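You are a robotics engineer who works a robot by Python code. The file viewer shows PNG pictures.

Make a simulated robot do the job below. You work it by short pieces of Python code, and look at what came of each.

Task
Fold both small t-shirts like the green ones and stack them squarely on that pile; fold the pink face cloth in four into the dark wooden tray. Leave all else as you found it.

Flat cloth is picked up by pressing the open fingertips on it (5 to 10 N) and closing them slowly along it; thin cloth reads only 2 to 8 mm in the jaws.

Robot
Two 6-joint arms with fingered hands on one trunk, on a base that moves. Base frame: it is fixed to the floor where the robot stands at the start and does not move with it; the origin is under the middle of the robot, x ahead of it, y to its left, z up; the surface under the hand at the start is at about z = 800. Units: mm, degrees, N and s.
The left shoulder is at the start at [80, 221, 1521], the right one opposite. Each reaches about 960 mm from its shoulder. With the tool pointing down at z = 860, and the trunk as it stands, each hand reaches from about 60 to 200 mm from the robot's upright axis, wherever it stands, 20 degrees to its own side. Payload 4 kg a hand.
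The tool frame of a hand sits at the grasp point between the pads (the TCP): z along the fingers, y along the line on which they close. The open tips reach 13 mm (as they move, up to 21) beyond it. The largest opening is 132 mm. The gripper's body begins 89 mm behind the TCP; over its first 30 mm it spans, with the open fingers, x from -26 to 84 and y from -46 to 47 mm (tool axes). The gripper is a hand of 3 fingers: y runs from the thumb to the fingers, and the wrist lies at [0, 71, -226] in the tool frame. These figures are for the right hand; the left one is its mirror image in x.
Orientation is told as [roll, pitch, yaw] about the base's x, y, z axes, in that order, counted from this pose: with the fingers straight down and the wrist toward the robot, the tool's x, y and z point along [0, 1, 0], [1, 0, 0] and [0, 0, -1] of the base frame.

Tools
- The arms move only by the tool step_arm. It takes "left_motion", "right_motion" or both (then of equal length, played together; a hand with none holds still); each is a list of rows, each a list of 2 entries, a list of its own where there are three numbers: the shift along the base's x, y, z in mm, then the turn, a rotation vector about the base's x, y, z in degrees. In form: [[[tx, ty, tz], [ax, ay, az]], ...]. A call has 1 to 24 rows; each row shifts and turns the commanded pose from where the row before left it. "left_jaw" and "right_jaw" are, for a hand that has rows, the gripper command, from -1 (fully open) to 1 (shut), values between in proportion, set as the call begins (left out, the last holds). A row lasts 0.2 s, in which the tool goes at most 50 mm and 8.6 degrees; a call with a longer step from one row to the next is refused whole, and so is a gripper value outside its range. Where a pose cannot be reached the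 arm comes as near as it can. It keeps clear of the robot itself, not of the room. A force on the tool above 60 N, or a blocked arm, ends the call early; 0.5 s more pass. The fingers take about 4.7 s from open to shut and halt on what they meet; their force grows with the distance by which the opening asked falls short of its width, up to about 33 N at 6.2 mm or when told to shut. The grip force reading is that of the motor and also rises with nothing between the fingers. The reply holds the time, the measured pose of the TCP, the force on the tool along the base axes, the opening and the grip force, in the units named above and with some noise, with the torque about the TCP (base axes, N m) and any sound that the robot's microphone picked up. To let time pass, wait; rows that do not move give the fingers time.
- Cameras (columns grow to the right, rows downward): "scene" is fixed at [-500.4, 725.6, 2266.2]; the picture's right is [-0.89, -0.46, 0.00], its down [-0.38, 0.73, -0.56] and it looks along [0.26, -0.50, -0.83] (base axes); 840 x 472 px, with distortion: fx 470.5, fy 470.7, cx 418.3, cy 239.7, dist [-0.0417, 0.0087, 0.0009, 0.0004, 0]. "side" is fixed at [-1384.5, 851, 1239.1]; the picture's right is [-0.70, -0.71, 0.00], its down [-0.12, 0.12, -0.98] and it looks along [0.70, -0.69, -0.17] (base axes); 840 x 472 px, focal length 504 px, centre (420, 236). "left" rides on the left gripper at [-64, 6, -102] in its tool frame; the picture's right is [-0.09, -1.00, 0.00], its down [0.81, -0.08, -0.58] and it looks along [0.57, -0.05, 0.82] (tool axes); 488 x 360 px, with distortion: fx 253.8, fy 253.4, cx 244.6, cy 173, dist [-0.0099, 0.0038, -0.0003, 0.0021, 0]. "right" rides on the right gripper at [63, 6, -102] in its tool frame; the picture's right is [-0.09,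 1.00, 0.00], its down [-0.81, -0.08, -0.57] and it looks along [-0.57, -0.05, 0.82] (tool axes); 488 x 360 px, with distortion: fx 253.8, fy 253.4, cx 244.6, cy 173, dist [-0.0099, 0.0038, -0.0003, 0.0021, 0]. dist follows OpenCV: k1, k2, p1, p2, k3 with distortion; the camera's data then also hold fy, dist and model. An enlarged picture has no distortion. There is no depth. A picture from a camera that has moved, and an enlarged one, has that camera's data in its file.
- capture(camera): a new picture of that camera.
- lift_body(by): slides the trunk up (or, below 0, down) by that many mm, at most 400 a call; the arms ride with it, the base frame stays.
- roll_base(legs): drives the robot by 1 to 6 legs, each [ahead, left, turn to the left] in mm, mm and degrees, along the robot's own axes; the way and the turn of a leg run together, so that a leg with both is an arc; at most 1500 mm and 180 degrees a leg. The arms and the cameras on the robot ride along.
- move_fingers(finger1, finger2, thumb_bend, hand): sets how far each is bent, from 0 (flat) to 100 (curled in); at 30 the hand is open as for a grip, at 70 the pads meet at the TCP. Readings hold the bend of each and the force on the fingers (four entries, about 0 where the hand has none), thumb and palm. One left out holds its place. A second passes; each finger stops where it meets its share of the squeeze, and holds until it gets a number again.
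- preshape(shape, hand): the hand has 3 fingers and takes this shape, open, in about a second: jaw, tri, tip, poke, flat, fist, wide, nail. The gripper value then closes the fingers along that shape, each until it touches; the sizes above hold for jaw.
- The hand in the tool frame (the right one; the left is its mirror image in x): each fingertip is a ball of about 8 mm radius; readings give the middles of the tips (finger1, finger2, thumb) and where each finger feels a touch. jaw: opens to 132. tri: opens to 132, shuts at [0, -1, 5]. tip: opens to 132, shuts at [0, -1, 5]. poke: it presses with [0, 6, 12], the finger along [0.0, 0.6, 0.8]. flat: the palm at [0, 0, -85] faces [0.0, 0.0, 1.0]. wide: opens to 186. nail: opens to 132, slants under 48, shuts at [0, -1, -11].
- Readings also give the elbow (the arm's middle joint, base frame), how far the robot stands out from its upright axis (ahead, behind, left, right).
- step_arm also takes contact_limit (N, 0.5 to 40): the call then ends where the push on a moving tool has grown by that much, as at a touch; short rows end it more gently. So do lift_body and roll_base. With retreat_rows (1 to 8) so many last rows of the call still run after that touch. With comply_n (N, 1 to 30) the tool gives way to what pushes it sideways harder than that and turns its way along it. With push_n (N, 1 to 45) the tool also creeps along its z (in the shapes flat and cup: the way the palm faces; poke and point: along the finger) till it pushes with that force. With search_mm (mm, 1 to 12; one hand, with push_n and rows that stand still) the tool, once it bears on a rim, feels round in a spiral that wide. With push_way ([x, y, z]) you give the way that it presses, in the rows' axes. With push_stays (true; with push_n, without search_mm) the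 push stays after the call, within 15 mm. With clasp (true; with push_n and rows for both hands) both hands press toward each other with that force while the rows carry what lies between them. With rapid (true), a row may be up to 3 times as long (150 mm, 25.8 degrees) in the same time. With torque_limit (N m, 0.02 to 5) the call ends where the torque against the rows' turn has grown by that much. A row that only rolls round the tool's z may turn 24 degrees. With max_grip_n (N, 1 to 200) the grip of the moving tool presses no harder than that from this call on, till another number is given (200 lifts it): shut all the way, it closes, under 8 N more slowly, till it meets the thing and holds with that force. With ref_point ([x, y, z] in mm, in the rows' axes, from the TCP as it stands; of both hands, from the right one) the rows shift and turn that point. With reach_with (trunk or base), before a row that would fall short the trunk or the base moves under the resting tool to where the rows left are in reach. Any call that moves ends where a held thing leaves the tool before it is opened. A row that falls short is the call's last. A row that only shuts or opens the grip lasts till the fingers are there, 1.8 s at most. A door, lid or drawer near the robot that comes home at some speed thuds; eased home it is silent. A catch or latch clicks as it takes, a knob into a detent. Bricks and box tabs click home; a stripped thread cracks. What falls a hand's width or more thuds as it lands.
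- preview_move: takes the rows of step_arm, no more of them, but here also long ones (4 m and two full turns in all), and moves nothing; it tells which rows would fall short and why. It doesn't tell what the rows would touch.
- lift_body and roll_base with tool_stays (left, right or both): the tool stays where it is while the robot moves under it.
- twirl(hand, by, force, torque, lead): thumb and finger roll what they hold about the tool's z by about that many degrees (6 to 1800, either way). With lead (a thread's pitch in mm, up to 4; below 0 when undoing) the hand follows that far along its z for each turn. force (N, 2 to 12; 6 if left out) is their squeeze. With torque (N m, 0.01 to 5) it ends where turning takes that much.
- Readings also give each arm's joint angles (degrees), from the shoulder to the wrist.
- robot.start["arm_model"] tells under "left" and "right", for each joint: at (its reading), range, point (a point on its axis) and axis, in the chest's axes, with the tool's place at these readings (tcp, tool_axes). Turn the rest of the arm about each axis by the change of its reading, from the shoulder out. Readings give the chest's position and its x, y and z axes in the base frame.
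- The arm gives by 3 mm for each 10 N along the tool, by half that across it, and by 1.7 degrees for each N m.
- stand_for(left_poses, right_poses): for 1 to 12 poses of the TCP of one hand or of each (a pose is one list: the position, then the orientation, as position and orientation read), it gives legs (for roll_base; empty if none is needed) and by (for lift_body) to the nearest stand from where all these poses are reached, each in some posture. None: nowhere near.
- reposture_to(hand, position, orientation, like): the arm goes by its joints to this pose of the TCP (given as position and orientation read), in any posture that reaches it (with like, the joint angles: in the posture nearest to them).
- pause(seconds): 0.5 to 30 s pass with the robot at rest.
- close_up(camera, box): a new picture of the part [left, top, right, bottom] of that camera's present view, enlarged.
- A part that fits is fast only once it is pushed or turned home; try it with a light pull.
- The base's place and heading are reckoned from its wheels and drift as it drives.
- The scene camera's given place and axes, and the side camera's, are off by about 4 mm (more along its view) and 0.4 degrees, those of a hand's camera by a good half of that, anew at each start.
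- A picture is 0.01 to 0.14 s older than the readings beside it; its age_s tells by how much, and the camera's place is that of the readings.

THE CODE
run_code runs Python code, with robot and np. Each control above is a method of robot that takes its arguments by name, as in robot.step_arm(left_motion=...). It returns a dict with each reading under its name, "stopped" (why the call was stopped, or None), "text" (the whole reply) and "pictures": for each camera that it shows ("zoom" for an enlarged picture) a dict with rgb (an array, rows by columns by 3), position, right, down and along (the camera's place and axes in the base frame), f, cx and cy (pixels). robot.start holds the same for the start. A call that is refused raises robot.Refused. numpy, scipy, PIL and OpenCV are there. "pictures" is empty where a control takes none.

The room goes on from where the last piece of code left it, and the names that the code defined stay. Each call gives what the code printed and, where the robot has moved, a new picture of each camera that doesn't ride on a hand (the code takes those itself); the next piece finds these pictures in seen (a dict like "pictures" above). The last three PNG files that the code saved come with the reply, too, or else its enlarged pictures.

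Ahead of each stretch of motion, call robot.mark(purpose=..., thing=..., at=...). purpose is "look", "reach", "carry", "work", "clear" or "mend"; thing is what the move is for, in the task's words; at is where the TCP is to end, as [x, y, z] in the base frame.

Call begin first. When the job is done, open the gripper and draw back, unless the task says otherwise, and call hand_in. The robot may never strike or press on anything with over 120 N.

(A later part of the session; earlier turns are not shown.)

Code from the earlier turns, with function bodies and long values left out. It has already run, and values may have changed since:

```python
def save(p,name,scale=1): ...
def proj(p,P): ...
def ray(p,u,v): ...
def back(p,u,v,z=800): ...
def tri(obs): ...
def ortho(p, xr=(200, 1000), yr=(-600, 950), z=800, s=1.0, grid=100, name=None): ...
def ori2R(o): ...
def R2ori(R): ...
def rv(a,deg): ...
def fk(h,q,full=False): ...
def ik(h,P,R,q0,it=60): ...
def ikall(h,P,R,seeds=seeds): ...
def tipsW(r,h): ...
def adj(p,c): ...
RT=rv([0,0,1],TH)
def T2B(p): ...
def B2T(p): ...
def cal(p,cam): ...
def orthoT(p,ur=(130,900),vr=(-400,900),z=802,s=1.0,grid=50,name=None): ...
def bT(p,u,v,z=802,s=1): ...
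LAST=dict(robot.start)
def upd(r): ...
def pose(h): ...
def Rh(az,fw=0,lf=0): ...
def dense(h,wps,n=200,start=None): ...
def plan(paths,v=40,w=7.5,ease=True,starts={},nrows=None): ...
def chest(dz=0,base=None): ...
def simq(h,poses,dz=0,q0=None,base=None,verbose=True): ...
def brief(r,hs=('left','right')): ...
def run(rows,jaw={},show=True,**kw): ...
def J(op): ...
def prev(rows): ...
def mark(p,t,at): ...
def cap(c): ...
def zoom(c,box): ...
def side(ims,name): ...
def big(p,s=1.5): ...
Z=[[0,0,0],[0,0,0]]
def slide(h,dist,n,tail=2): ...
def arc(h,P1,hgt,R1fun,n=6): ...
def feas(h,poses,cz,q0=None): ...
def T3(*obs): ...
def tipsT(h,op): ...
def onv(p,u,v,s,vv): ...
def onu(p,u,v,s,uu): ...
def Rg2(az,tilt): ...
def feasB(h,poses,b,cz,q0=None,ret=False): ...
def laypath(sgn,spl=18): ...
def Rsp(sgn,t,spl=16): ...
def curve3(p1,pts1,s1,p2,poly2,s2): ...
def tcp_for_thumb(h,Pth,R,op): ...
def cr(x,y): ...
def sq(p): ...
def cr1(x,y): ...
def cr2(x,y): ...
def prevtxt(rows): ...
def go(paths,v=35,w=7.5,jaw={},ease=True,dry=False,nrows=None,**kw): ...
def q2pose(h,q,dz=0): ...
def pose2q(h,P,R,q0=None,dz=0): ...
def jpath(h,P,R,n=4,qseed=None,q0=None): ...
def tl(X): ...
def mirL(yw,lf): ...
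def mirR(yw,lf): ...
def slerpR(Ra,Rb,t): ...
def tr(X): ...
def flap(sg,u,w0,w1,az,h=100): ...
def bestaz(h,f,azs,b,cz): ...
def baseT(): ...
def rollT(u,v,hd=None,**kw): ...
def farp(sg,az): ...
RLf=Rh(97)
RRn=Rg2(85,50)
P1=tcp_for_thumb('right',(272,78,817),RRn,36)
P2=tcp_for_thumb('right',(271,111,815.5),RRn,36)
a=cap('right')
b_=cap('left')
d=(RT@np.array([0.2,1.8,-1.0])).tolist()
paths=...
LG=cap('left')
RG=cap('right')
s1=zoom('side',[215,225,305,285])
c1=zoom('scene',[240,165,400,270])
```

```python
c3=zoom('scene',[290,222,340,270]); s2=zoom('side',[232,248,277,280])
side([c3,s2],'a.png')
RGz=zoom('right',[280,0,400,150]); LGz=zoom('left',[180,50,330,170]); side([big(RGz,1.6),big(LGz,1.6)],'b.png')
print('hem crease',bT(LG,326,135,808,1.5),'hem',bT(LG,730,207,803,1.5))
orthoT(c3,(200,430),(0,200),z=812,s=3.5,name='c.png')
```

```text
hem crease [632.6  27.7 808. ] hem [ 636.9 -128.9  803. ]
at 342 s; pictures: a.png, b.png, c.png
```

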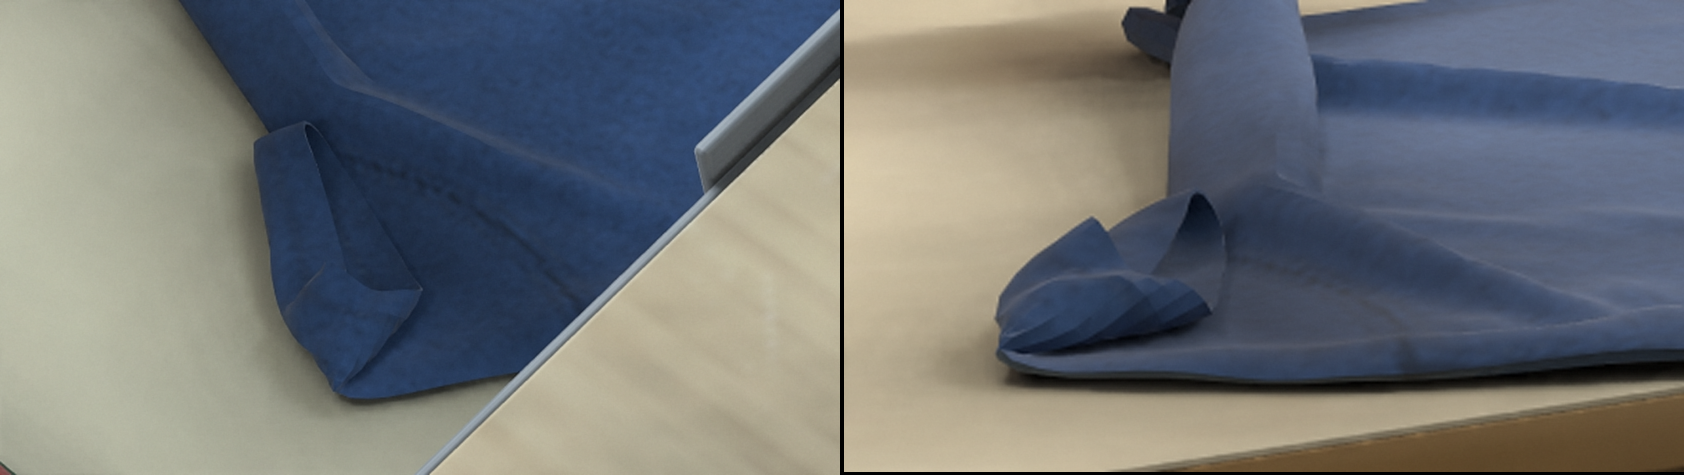

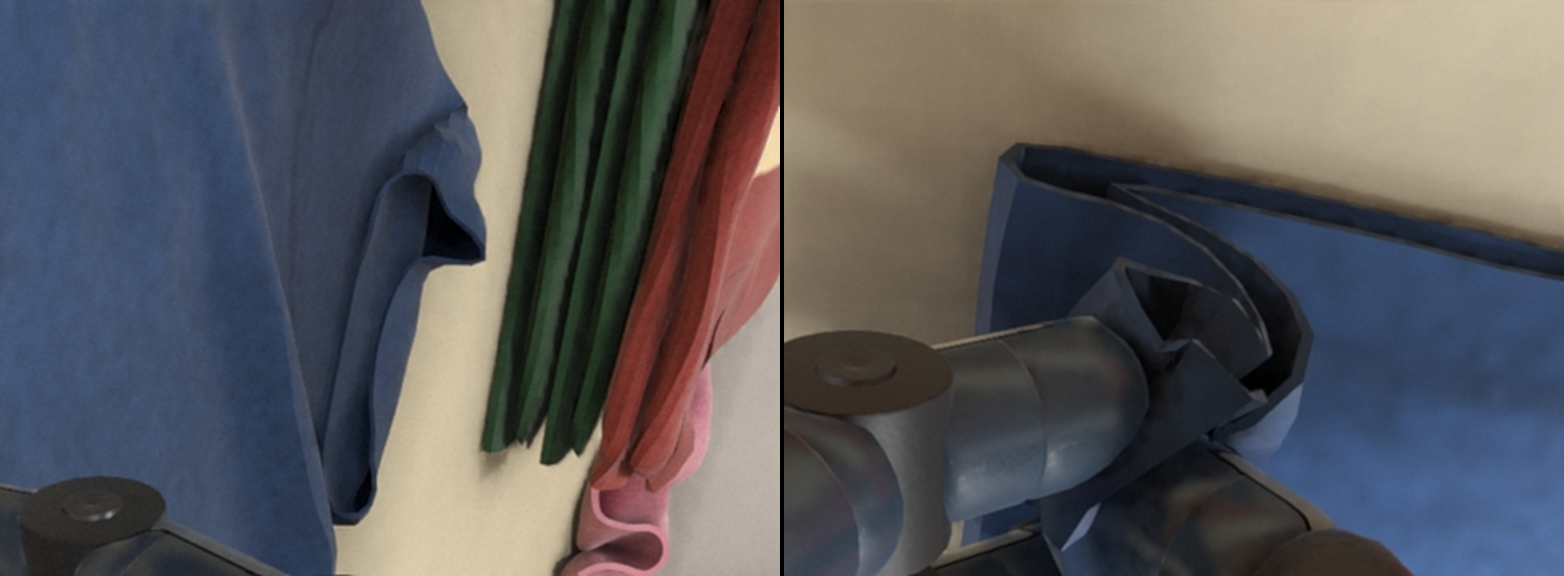

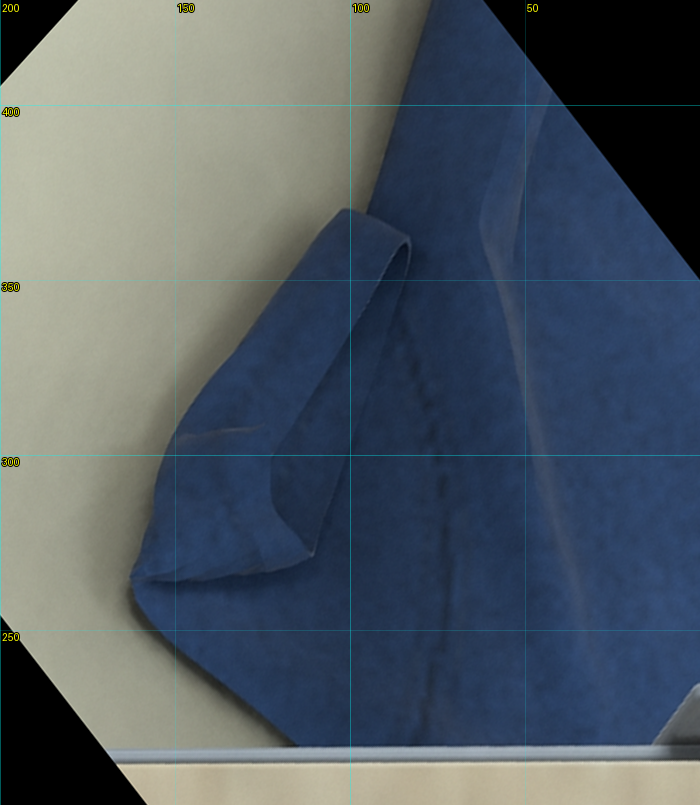

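```python
print('corner',T3((c3,421,290,1),(s2,1212-844,312,1)))
print('pleat',T3((c3,330,263,1),(s2,1092-844,217,1),(RGz,485,260,1.6)))
print('kink',T3((c3,340,388,1),(s2,1002-844,350,1)))
b=tuple(baseT());cz=LAST['chest position'][2]
for az in (185,170,10):
  for lf in (25,35,45):
    R0=Rh(az,0,lf)
    m,i=feasB('right',[((287,128,823),R0)],b,cz,ret=True)
    o=[]
    for daz,lf2 in ((0,lf),(-20,lf),(-20,15),(0,15)):
        m2,i2=feasB('right',[((262,-85,840),Rh(az+daz,0,lf2))],b,cz,ret=True);o.append(None if m2 is None else (round(m2),i2[0].astype(int).tolist()))
    print(az,lf,None if m is None else (round(m),i[0].astype(int).tolist()),o)
```

```text
corner (array([273.9, 109.1, 807.8]), [[1.2, -1.1], [-3.2, 1.3]])
pleat (array([297.6, 129. , 828.5]), [[-1.1, -2.1], [0.3, 4.9], [1.6, -1.1]])
kink (array([267.1, 159.4, 807.3]), [[-0.8, 0.5], [0.9, 0.1]])
185 25 (39, [-65, -5, 0, 93, -32, -51, -99]) [(22, [-39, -34, 0, 118, -11, -37, -131]), (22, [-44, -31, 0, 118, -23, -53, -104]), (22, [-52, -27, 0, 118, -30, -66, -102]), (22, [-48, -30, 0, 118, -23, -50, -123])]
185 35 (27, [-62, -9, 0, 94, -32, -39, -93]) [(15, [-28, -36, 0, 115, 15, -27, -154]), (23, [-35, -34, 0, 117, -9, -40, -113]), (22, [-52, -27, 0, 118, -30, -66, -102]), (22, [-48, -30, 0, 118, -23, -50, -123])]
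185 45 (14, [-59, -12, 0, 92, -35, -26, -84]) [(0, [-17, -36, 0, 111, 53, -28, 172]), (19, [-24, -36, 0, 113, 16, -31, -136]), (22, [-52, -27, 0, 118, -30, -66, -102]), (22, [-48, -30, 0, 118, -23, -50, -123])]
170 25 (41, [-66, -3, 0, 92, -33, -62, -87]) [(22, [-43, -32, 0, 118, -21, -49, -109]), (22, [-46, -29, 0, 118, -24, -65, -91]), (23, [-53, -25, 0, 117, -31, -78, -90]), (22, [-51, -28, 0, 118, -29, -62, -106])]
170 35 (39, [-63, -7, 0, 94, -32, -51, -82]) [(24, [-33, -35, 0, 116, -6, -36, -121]), (22, [-37, -33, 0, 118, -14, -52, -97]), (23, [-53, -25, 0, 117, -31, -78, -90]), (22, [-51, -28, 0, 118, -29, -62, -106])]
170 45 (26, [-60, -10, 0, 93, -31, -38, -76]) [(16, [-22, -36, 0, 113, 24, -28, -147]), (25, [-27, -35, 0, 115, 3, -41, -111]), (23, [-53, -25, 0, 117, -31, -78, -90]), (22, [-51, -28, 0, 118, -29, -62, -106])]
10 25 (12, [-49, 10, 0, 78, 40, -103, 34]) [None, None, None, None]
10 35 (17, [-46, 6, 0, 80, 45, -98, 24]) [None, None, None, None]
10 45 (21, [-42, 3, 0, 79, 51, -94, 14]) [None, None, None, None]
at 342 s; pictures: none, as the robot has not moved
```

```python
RRs=Rh(178,0,32)
Pg=np.array([287,127,824.5]);print((tipsT('right',48)@RRs.T+Pg).round(1))
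mark('mend','blue t-shirt',Pg)
wr=jpath('right',Pg+[0,-18,40],RRs,3); wr=[(p+[0,0,dz],R) for (p,R),dz in zip(wr,(25,25,0))]
print([w[0].round() for w in wr])
go({'right':wr+[(Pg+[0,-4,12],RRs)]},v=35,jaw={'right':J(48)})
RG=cap('right');RGz=zoom('right',[130,70,370,250]);side([big(RG,1.5),big(RGz,1.5)],'a.png')
s2=zoom('side',[232,240,287,280]);save(s2,'b.png')
```

```text
[[255.1 120.4 814.6]
 [255.9 140.7 827.3]
 [320.  128.1 820.6]]
jpath right [-22. -26.   0. 114.   9. -84. -64.] -> [-61.  -9.   0. 103. -28. -53. -96.] err 0.1
[array([291., -36., 865.]), array([300.,  29., 870.]), array([287., 109., 864.])]
right err 0.2 margins [ 45.  41.  32. 133.  32.  77.] maxstep 4 q [-62.  -7.   0.  96. -31. -50. -92.] | wrist u<=265 v -202..5 elbow u>=-50 v -345..-297 z>=1071
t 345.8 stopped: None
  right [286.7 123.5 837.1] az 178 zdir [-0.    0.53 -0.85] F [ 0.3 -0.6  0.2] open 47.5 grip 0.1 ff [0.0, 0.0, 0.0, 0.0, 0.1, 0.0]
at 346 s; pictures: scene, side, a.png, b.png
```

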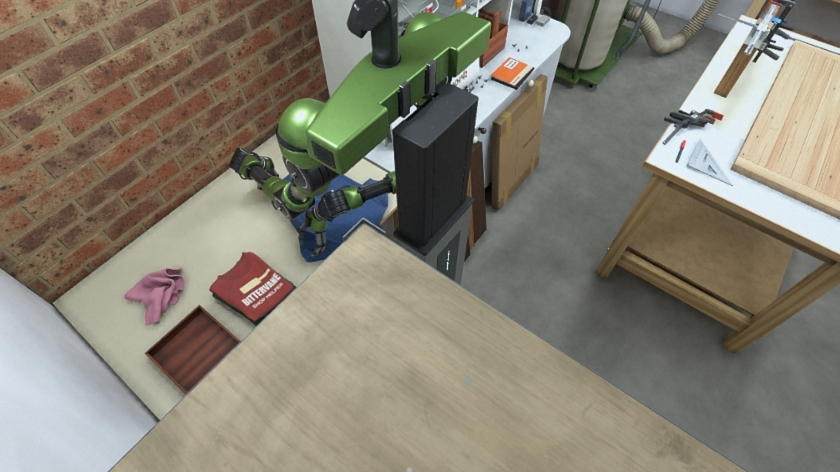

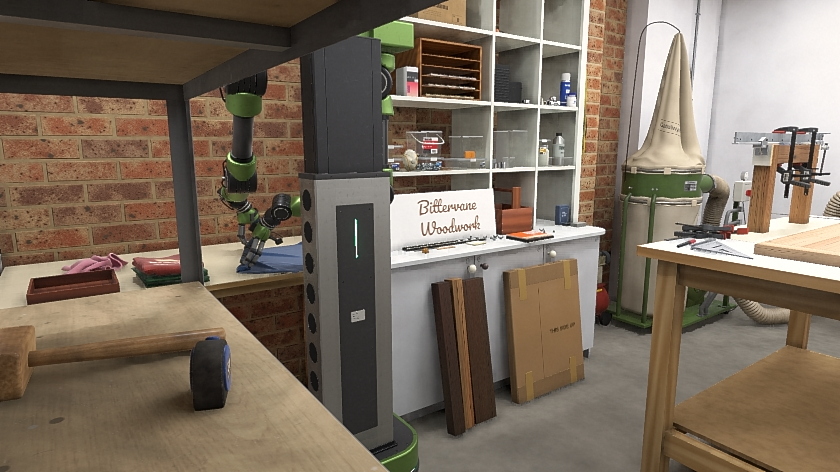

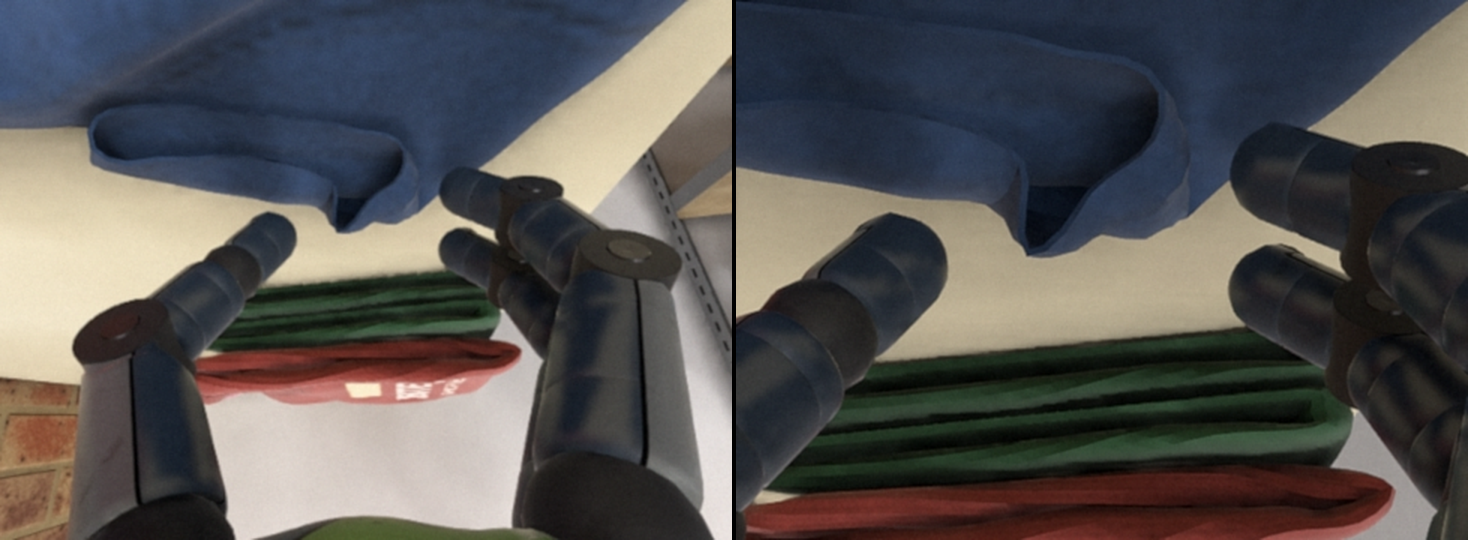

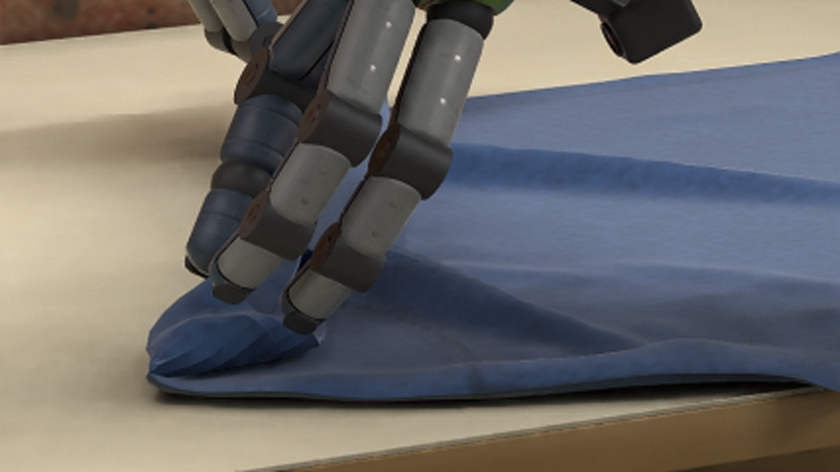

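```python
go({'right':[((286,129,822),RRs)]},v=8)
mark('work','blue t-shirt',(286,129,822))
run({'right':[Z]},jaw={'right':1})
a=cap('right')
go({'right':[((272,122,850),RRs),((258,105,880),RRs)]},v=15)
side([big(a,1.5),big(cap('right'),1.5)],'a.png')
s2=zoom('side',[215,225,305,285]);save(s2,'b.png')
c1=zoom('scene',[240,165,400,270]); side([c1,orthoT(c1,(130,680),(-360,200),z=808,s=1.0)],'c.png')
```

```text
right err 0.1 margins [ 44.  59.  51. 132.  66.  81.] maxstep 1 q [-63.  -6.   0.  93. -32. -48. -90.] | wrist u<=216 v 5..11 elbow u>=58 v -296..-291 z>=1071
t 347.0 stopped: None
  right [285.9 128.3 821.8] az 178 zdir [ 0.    0.53 -0.85] F [ 0.3 -0.7  0.3] open 47.5 grip 0.1 ff [0.0, 0.0, 0.1, 0.1, 0.0, 0.0]
t 350.1 stopped: None
  right [285.9 128.2 822.2] az 178 zdir [ 0.    0.53 -0.85] F [-0.  -0.3  1.2] open 0.0 grip 33.4 ff [0.1, 0.1, 0.0, 0.0, 0.1, 0.0]
right err 0.3 margins [ 41.  54.  39. 132.  58.  79.] maxstep 3 q [-66. -12.   0. 108. -30. -57. -93.] | wrist u<=211 v -12..10 elbow u>=45 v -326..-294 z>=1071
t 352.3 stopped: None
  right [258.2 105.1 878.9] az 178 zdir [ 0.    0.53 -0.85] F [ 0.5 -0.1 -0.3] open 0.0 grip 32.7 ff [0.0, 0.0, 0.1, 0.1, 0.0, 0.0]
at 353 s; pictures: scene, side, a.png, b.png, c.png
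```

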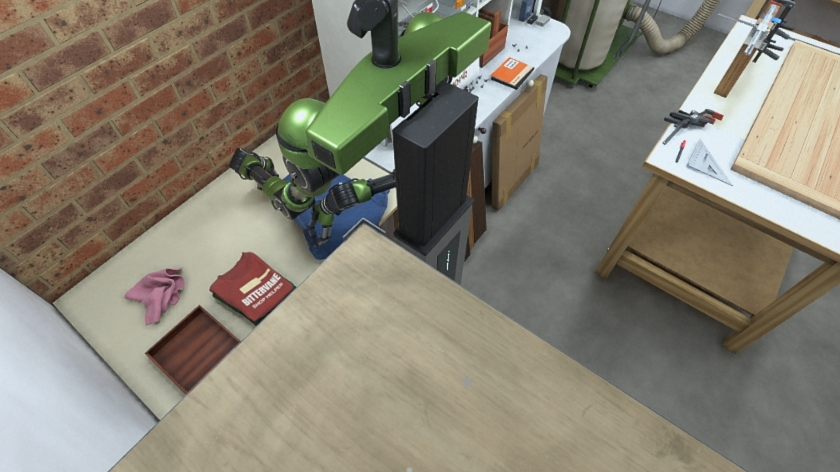

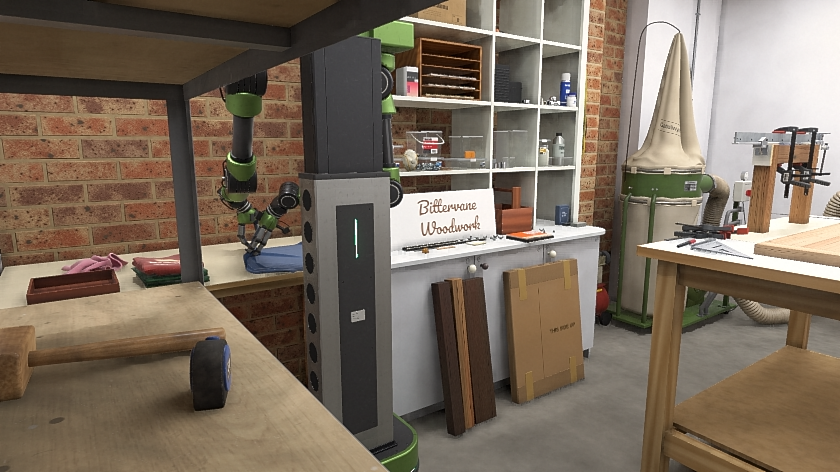

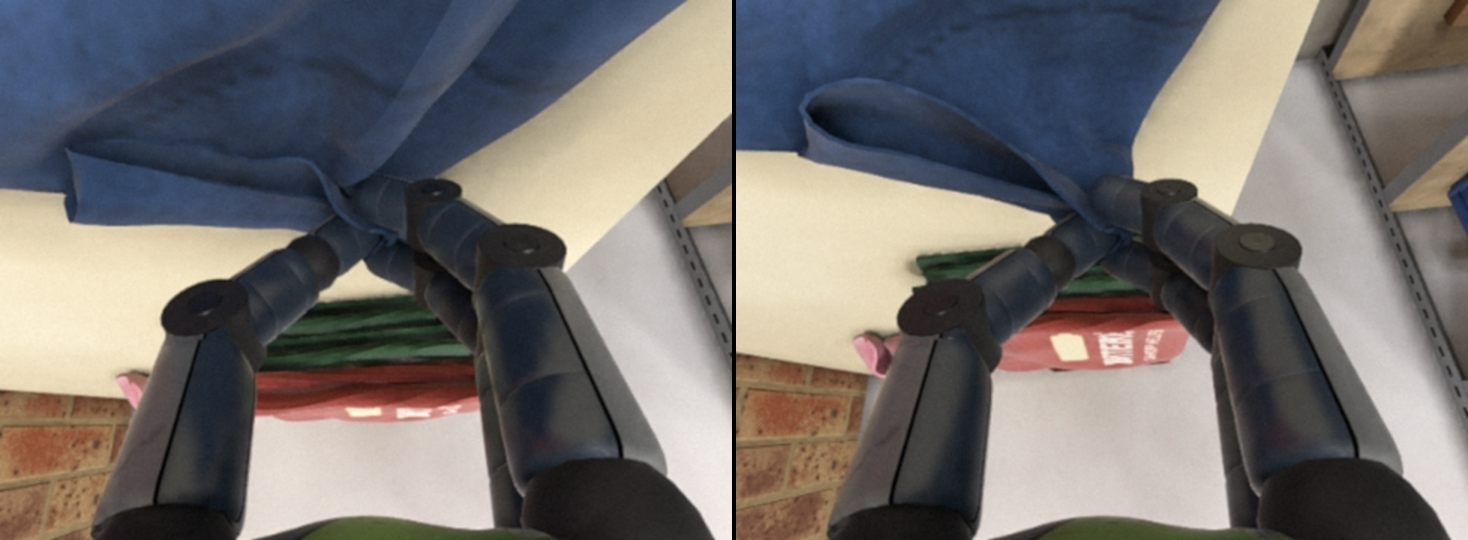

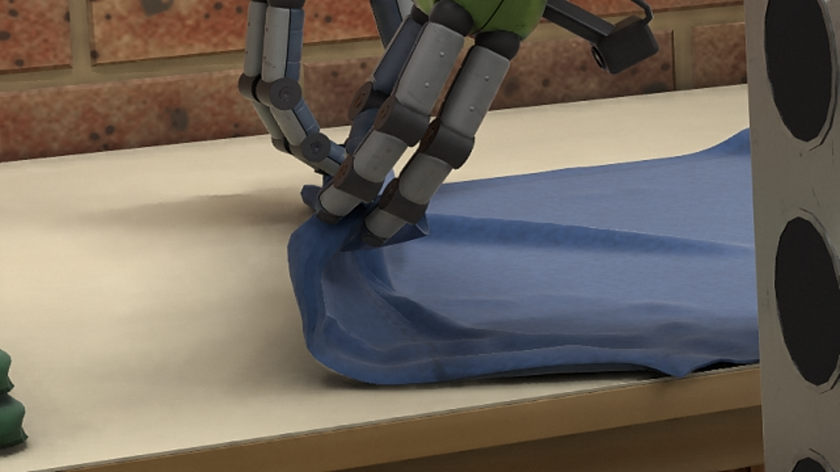

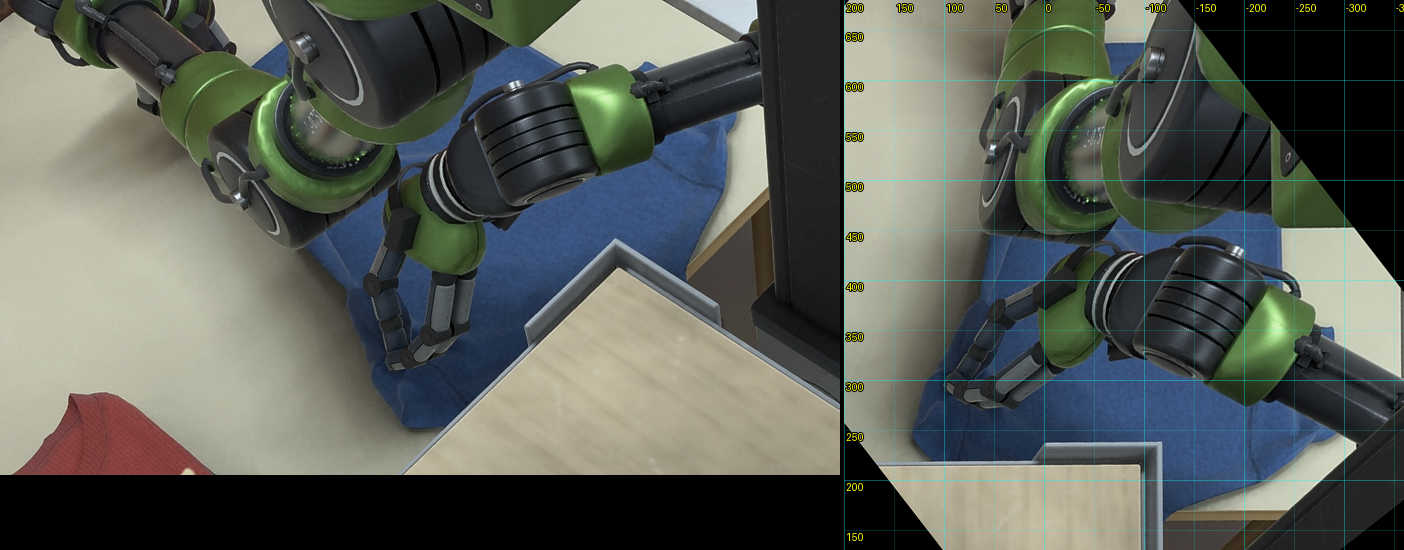

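```python
RRe=Rh(168,0,26)
paths={'right':[((248,82,918),RRs),((246,26,933),RRs),((252,-42,910),slerpR(RRs,RRe,.5)),((258,-74,872),RRe),((260,-84,846),RRe)]}
mark('work','blue t-shirt',(260,-84,846))
go(paths,v=18)
LG=cap('left');RG=cap('right');side([big(LG,1.5),big(RG,1.5)],'a.png')
s1=zoom('side',[215,225,305,285]); save(s1,'b.png',1.5)
c1=zoom('scene',[240,165,400,270]); side([c1,orthoT(c1,(130,680),(-360,200),z=808,s=1.2)],'c.png')
```

```text
right err 0.5 margins [ 41.  34.  19. 134.  53.  64.] maxstep 4 q [ -43.  -32.    0.  119.  -21.  -50. -108.] | wrist u<=190 v -169..-14 elbow u>=-57 v -410..-328 z>=1073
t 357.1 stopped: None
  right [259.9 -84.4 846.1] az 169 zdir [ 0.    0.44 -0.9 ] F [ 0.5 -0.6  0.2] open 0.0 grip 33.4 ff [0.2, 0.0, 0.0, 0.1, 0.0, 0.0]
at 357 s; pictures: scene, side, a.png, b.png, c.png
```

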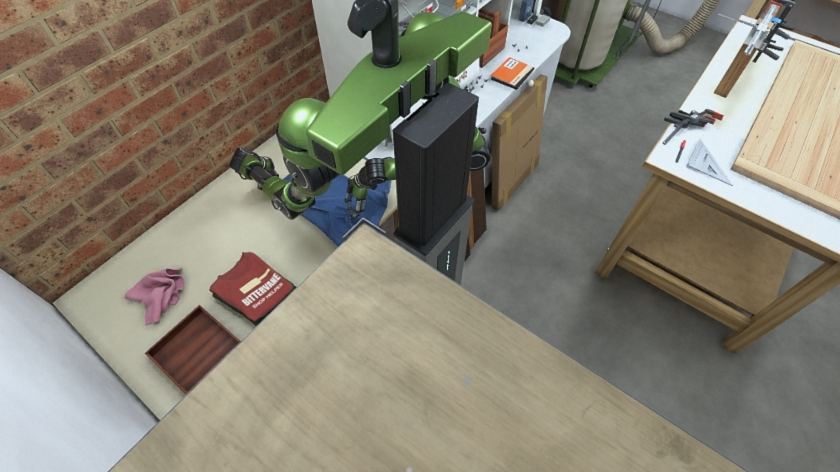

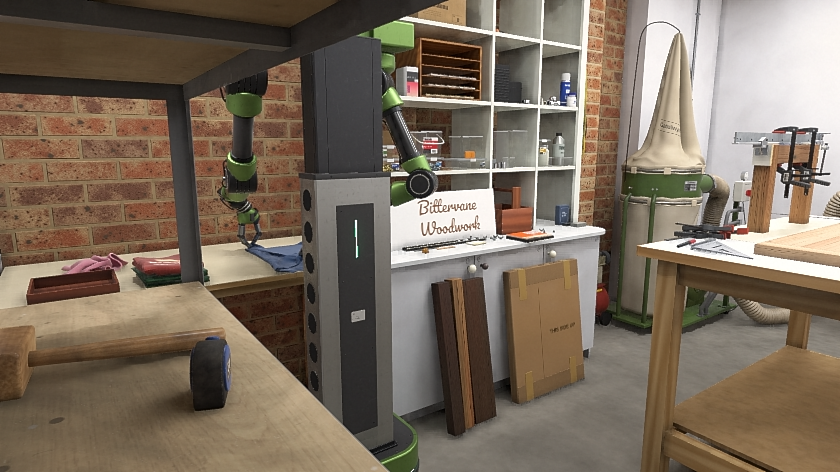

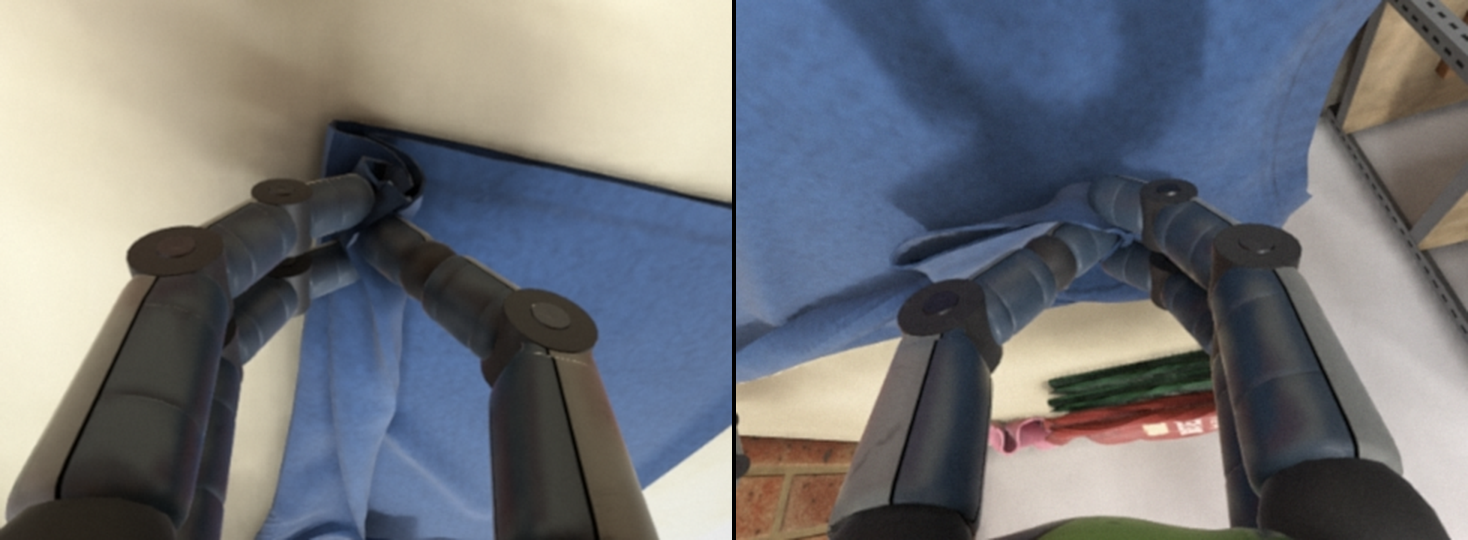

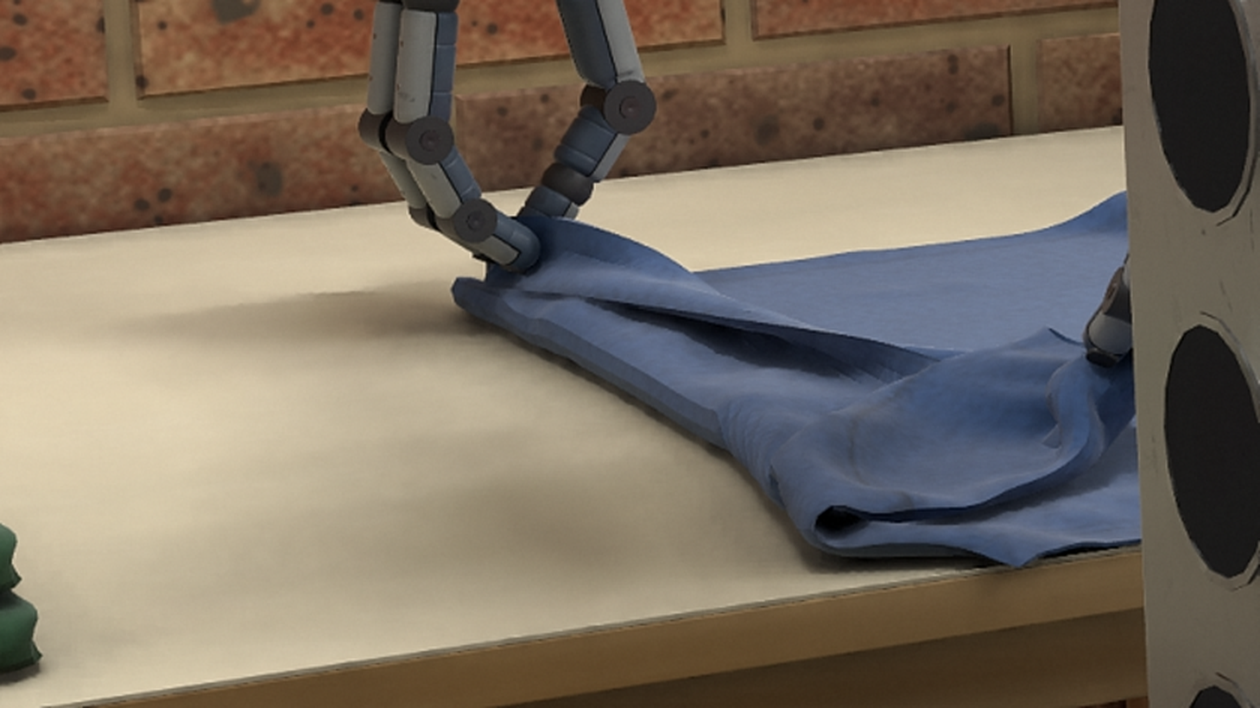

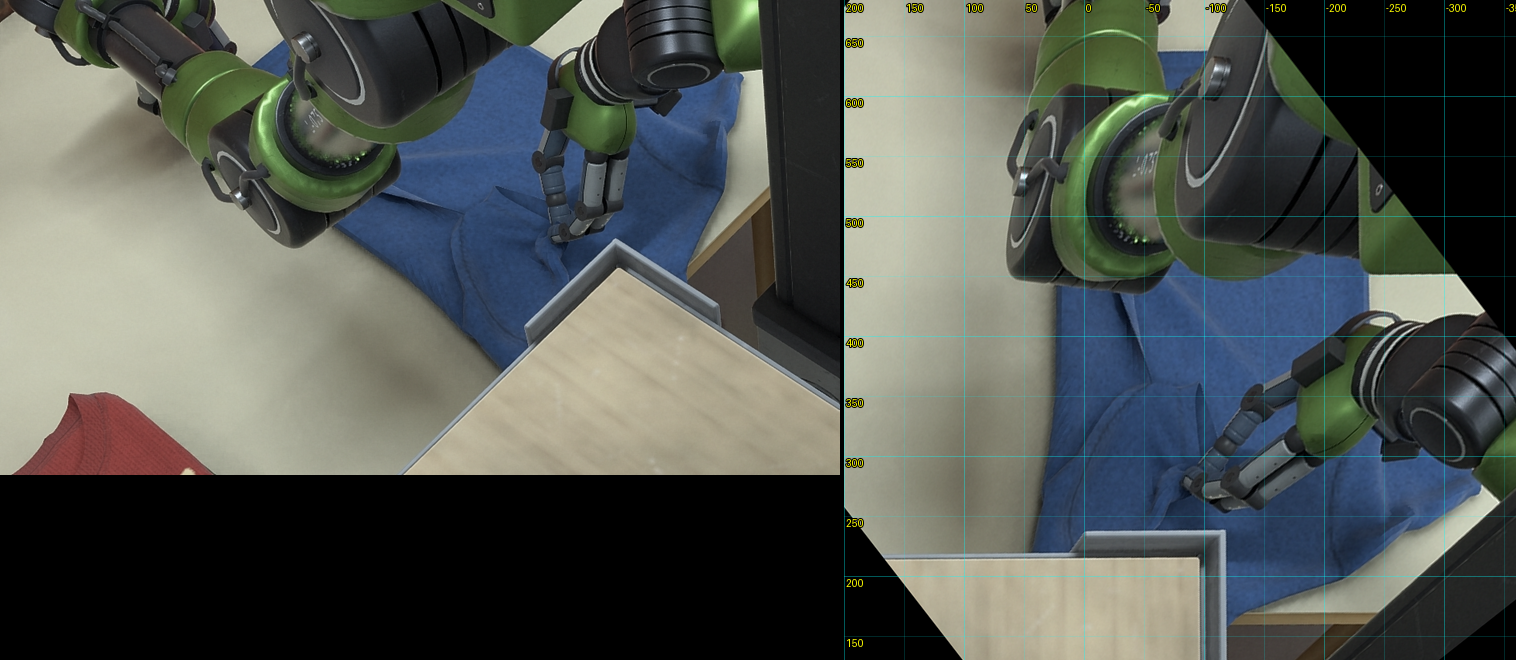

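```python
go({'right':[((257,-108,830),RRe)],'left':[((611,9,827),RLf)]},v=10)
run({'left':[Z]*6},jaw={'left':J(26)})
a=cap('left')
mark('work','blue t-shirt',(611,-72,825))
go({'left':[((611,-15,824),RLf),((611,-50,821.5),RLf),((611,-72,824),RLf),((608,-80,855),RLf)]},v=12)
LG=cap('left');side([big(a,1.5),big(LG,1.5)],'a.png')
s1=zoom('side',[215,225,305,285]); save(s1,'b.png',1.5)
c1=zoom('scene',[240,165,400,270]); side([c1,orthoT(c1,(130,680),(-360,200),z=808,s=1.2)],'c.png')
```

```text
right err 0.4 margins [ 65.  32.  28. 144.  65.  59.] maxstep 2 q [ -37.  -34.    0.  117.  -17.  -45. -113.] | wrist u<=189 v -193..-173 elbow u>=-78 v -402..-397 z>=1109
left err 0.2 margins [ 99.  94.  51. 124.  40.  75.] maxstep 2 q [ -8.  28.   0.  53.  40. -75.  96.] | wrist u<=602 v 79..79 elbow u>=269 v 123..123 z>=1136
t 358.4 stopped: None
  right [ 257.2 -106.6  830.7] az 169 zdir [-0.    0.44 -0.9 ] F [ 0.4  0.4 -0.1] open 0.0 grip 33.3 ff [0.1, 0.0, 0.0, 0.0, 0.0, 0.1]
  left [610.7   8.9 827.4] az 97 zdir [ 0.  0. -1.] F [-1.2  0.6 -1.2] open 0.1 grip 33.0 ff [0.0, 0.1, 0.1, 0.1, 0.0, 0.1]
t 360.4 stopped: None
  left [610.8   8.9 827.4] az 97 zdir [ 0.  0. -1.] F [-0.7  0.7 -1.5] open 18.0 grip 0.8 ff [0.1, 0.0, 0.1, 0.0, 0.0, 0.0]
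left err 0.2 margins [ 90.  91.  44. 124.  41.  66.] maxstep 4 q [-17.  31.   0.  55.  38. -72. 106.] | wrist u<=602 v -9..73 elbow u>=271 v 86..120 z>=1137
t 363.9 stopped: None
  left [608.1 -80.4 854.6] az 97 zdir [-0. -0. -1.] F [-0.4  0.2 -2.1] open 26.1 grip 0.0 ff [0.0, 0.0, 0.0, 0.0, 0.0, 0.0]
at 365 s; pictures: scene, side, a.png, b.png, c.png
```

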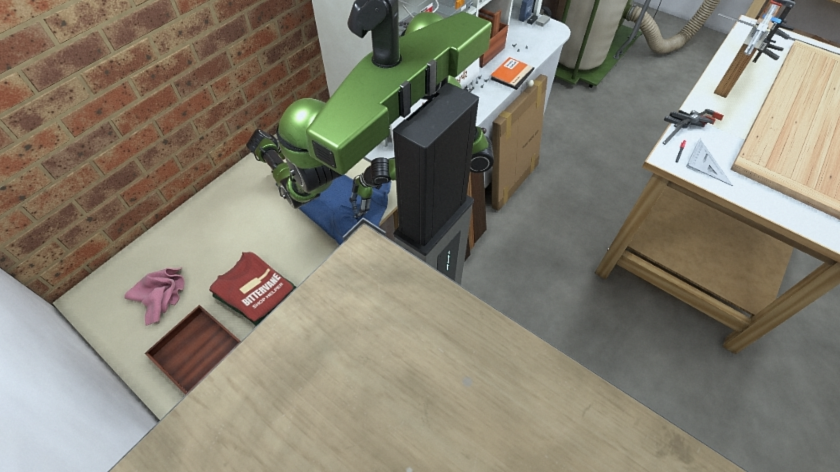

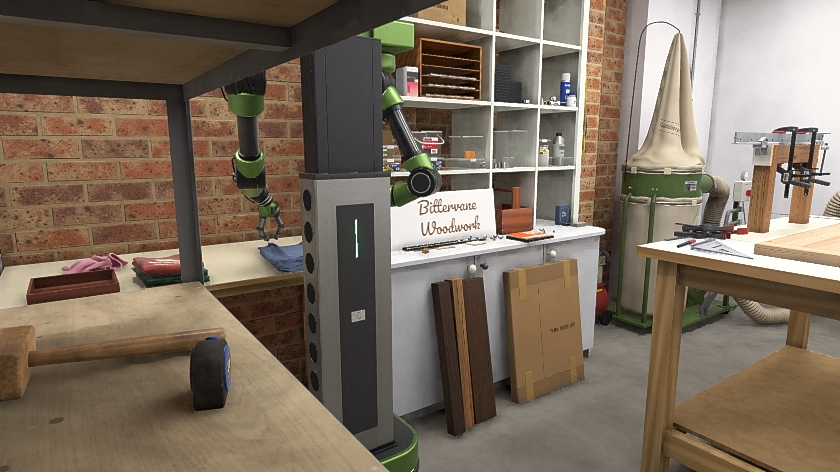

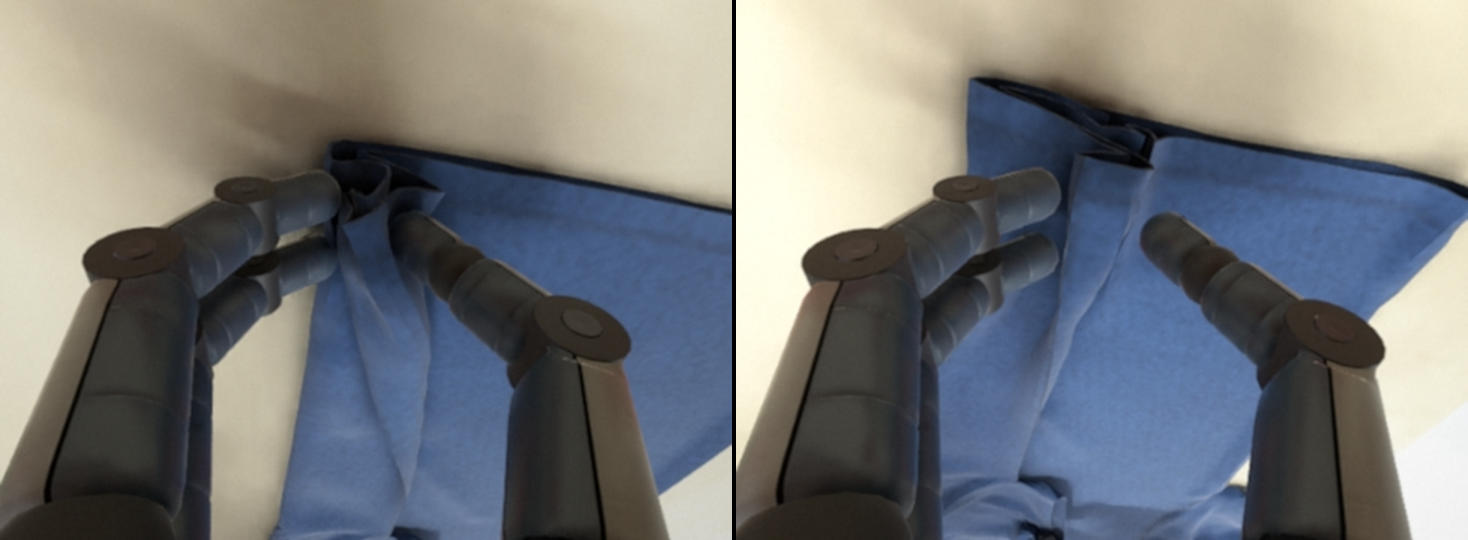

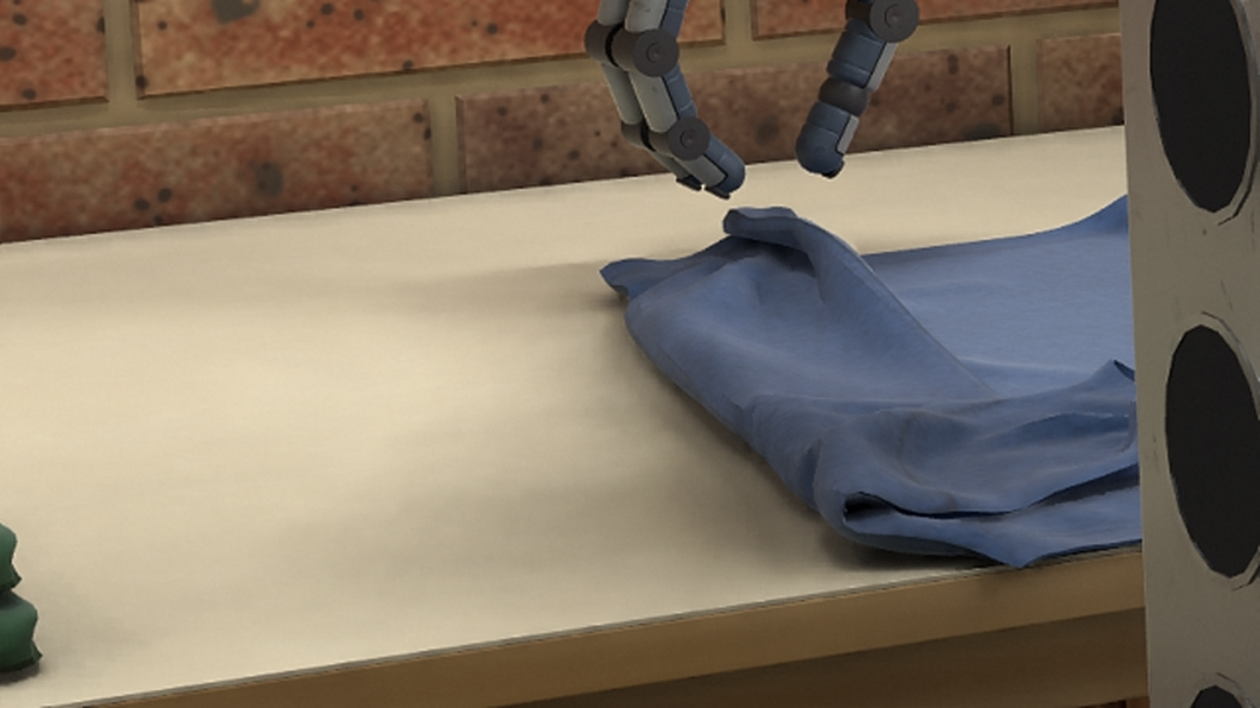

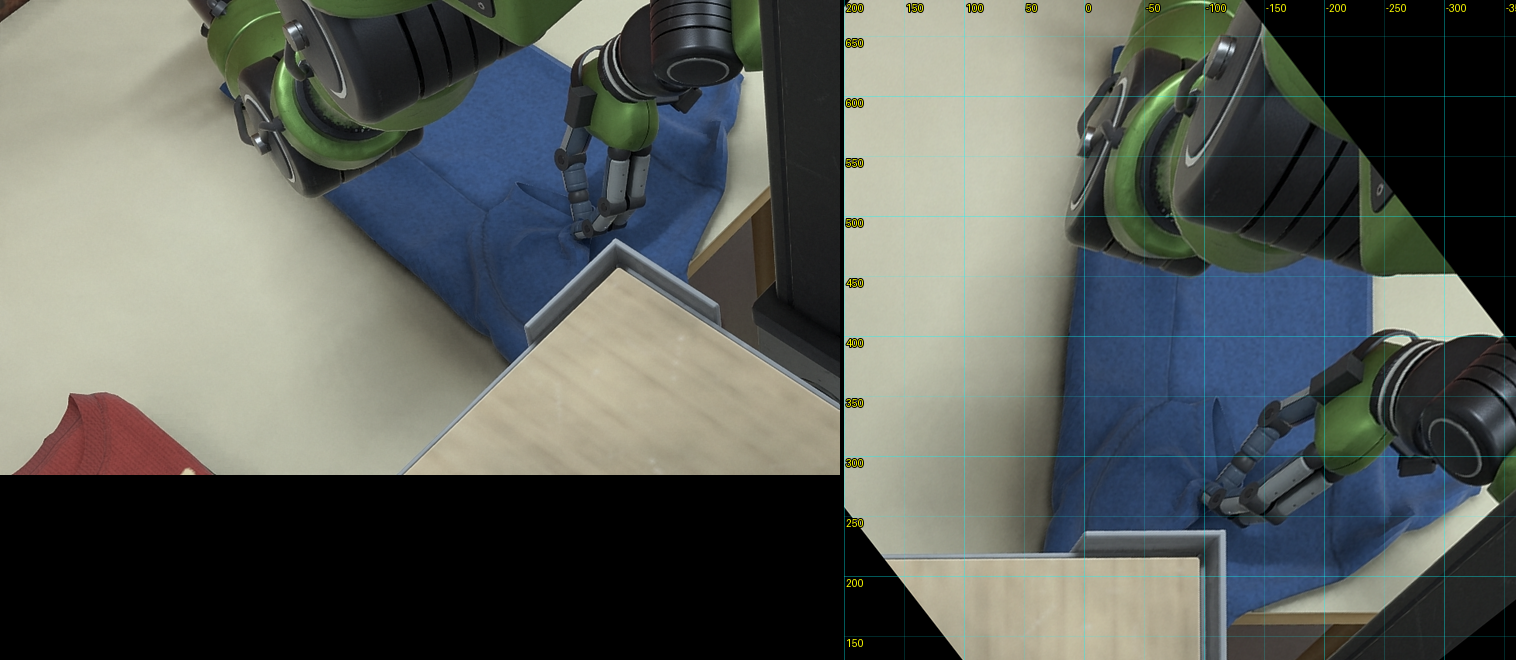

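```python
LGz=zoom('left',[140,30,320,200]); s3=zoom('side',[250,235,290,260]); side([big(LGz,1.7),s3],'a.png')
print('crease',bT(LG,972-736,85,806,1.5))
for u in (636,611): print(onu(s1,724,222,1.5,u),onu(s1,745,240,1.5,u),onu(s1,790,208,1.5,u))
print(T3((LG,1078-736,155,1.5),(s1,728,212,1.5)),T3((LG,1155-736,168,1.5),(s1,795,212,1.5)))
for bu in (-16,30,60):
  for cz in (1390,1420,1448):
    b=(bu,-65,0)
    o=[feasB('left',[((611,-75,822),Rh(97)),((611,35,875),Rg2(90,10)),((611,-25,832),Rg2(az,t)),((600,-75,850),Rg2(az,t))],b,cz) for az,t in ((90,45),(75,50),(60,55))]
    n=feasB('right',[((258,-108,830),RRe)],b,cz)
    print(bu,cz,[None if m is None else round(m) for m in o],n)
```

```text
crease [633.3 -24.9 806. ]
[636.  -69.8 822.2] [636.  -77.2 814.6] [636.  -94.6 824.7]
[611.  -62.1 827.1] [611.  -69.4 819.6] [611.  -86.5 829.6]
(array([623.7, -67.5, 828.1]), [[0.2, 0.1], [-0.4, 0.3]]) (array([624.5, -94. , 825.6]), [[-2.1, -1.3], [2.3, -0.6]])
-16 1390 [2, 13, 20] 11.97628903358779
-16 1420 [None, -1, 15] 17.260463874620186
-16 1448 [None, None, 3] 22.403090790421288
30 1390 [16, 16, 16] 9.6468291808105
30 1420 [16, 21, 21] 15.029201024847524
30 1448 [5, 13, 23] 20.245910490136723
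60 1390 [15, 15, 15] 8.738933115389358
60 1420 [19, 19, 19] 14.160064629905946
60 1448 [20, 23, 23] 19.401158415767654
at 368 s; pictures: a.png
```

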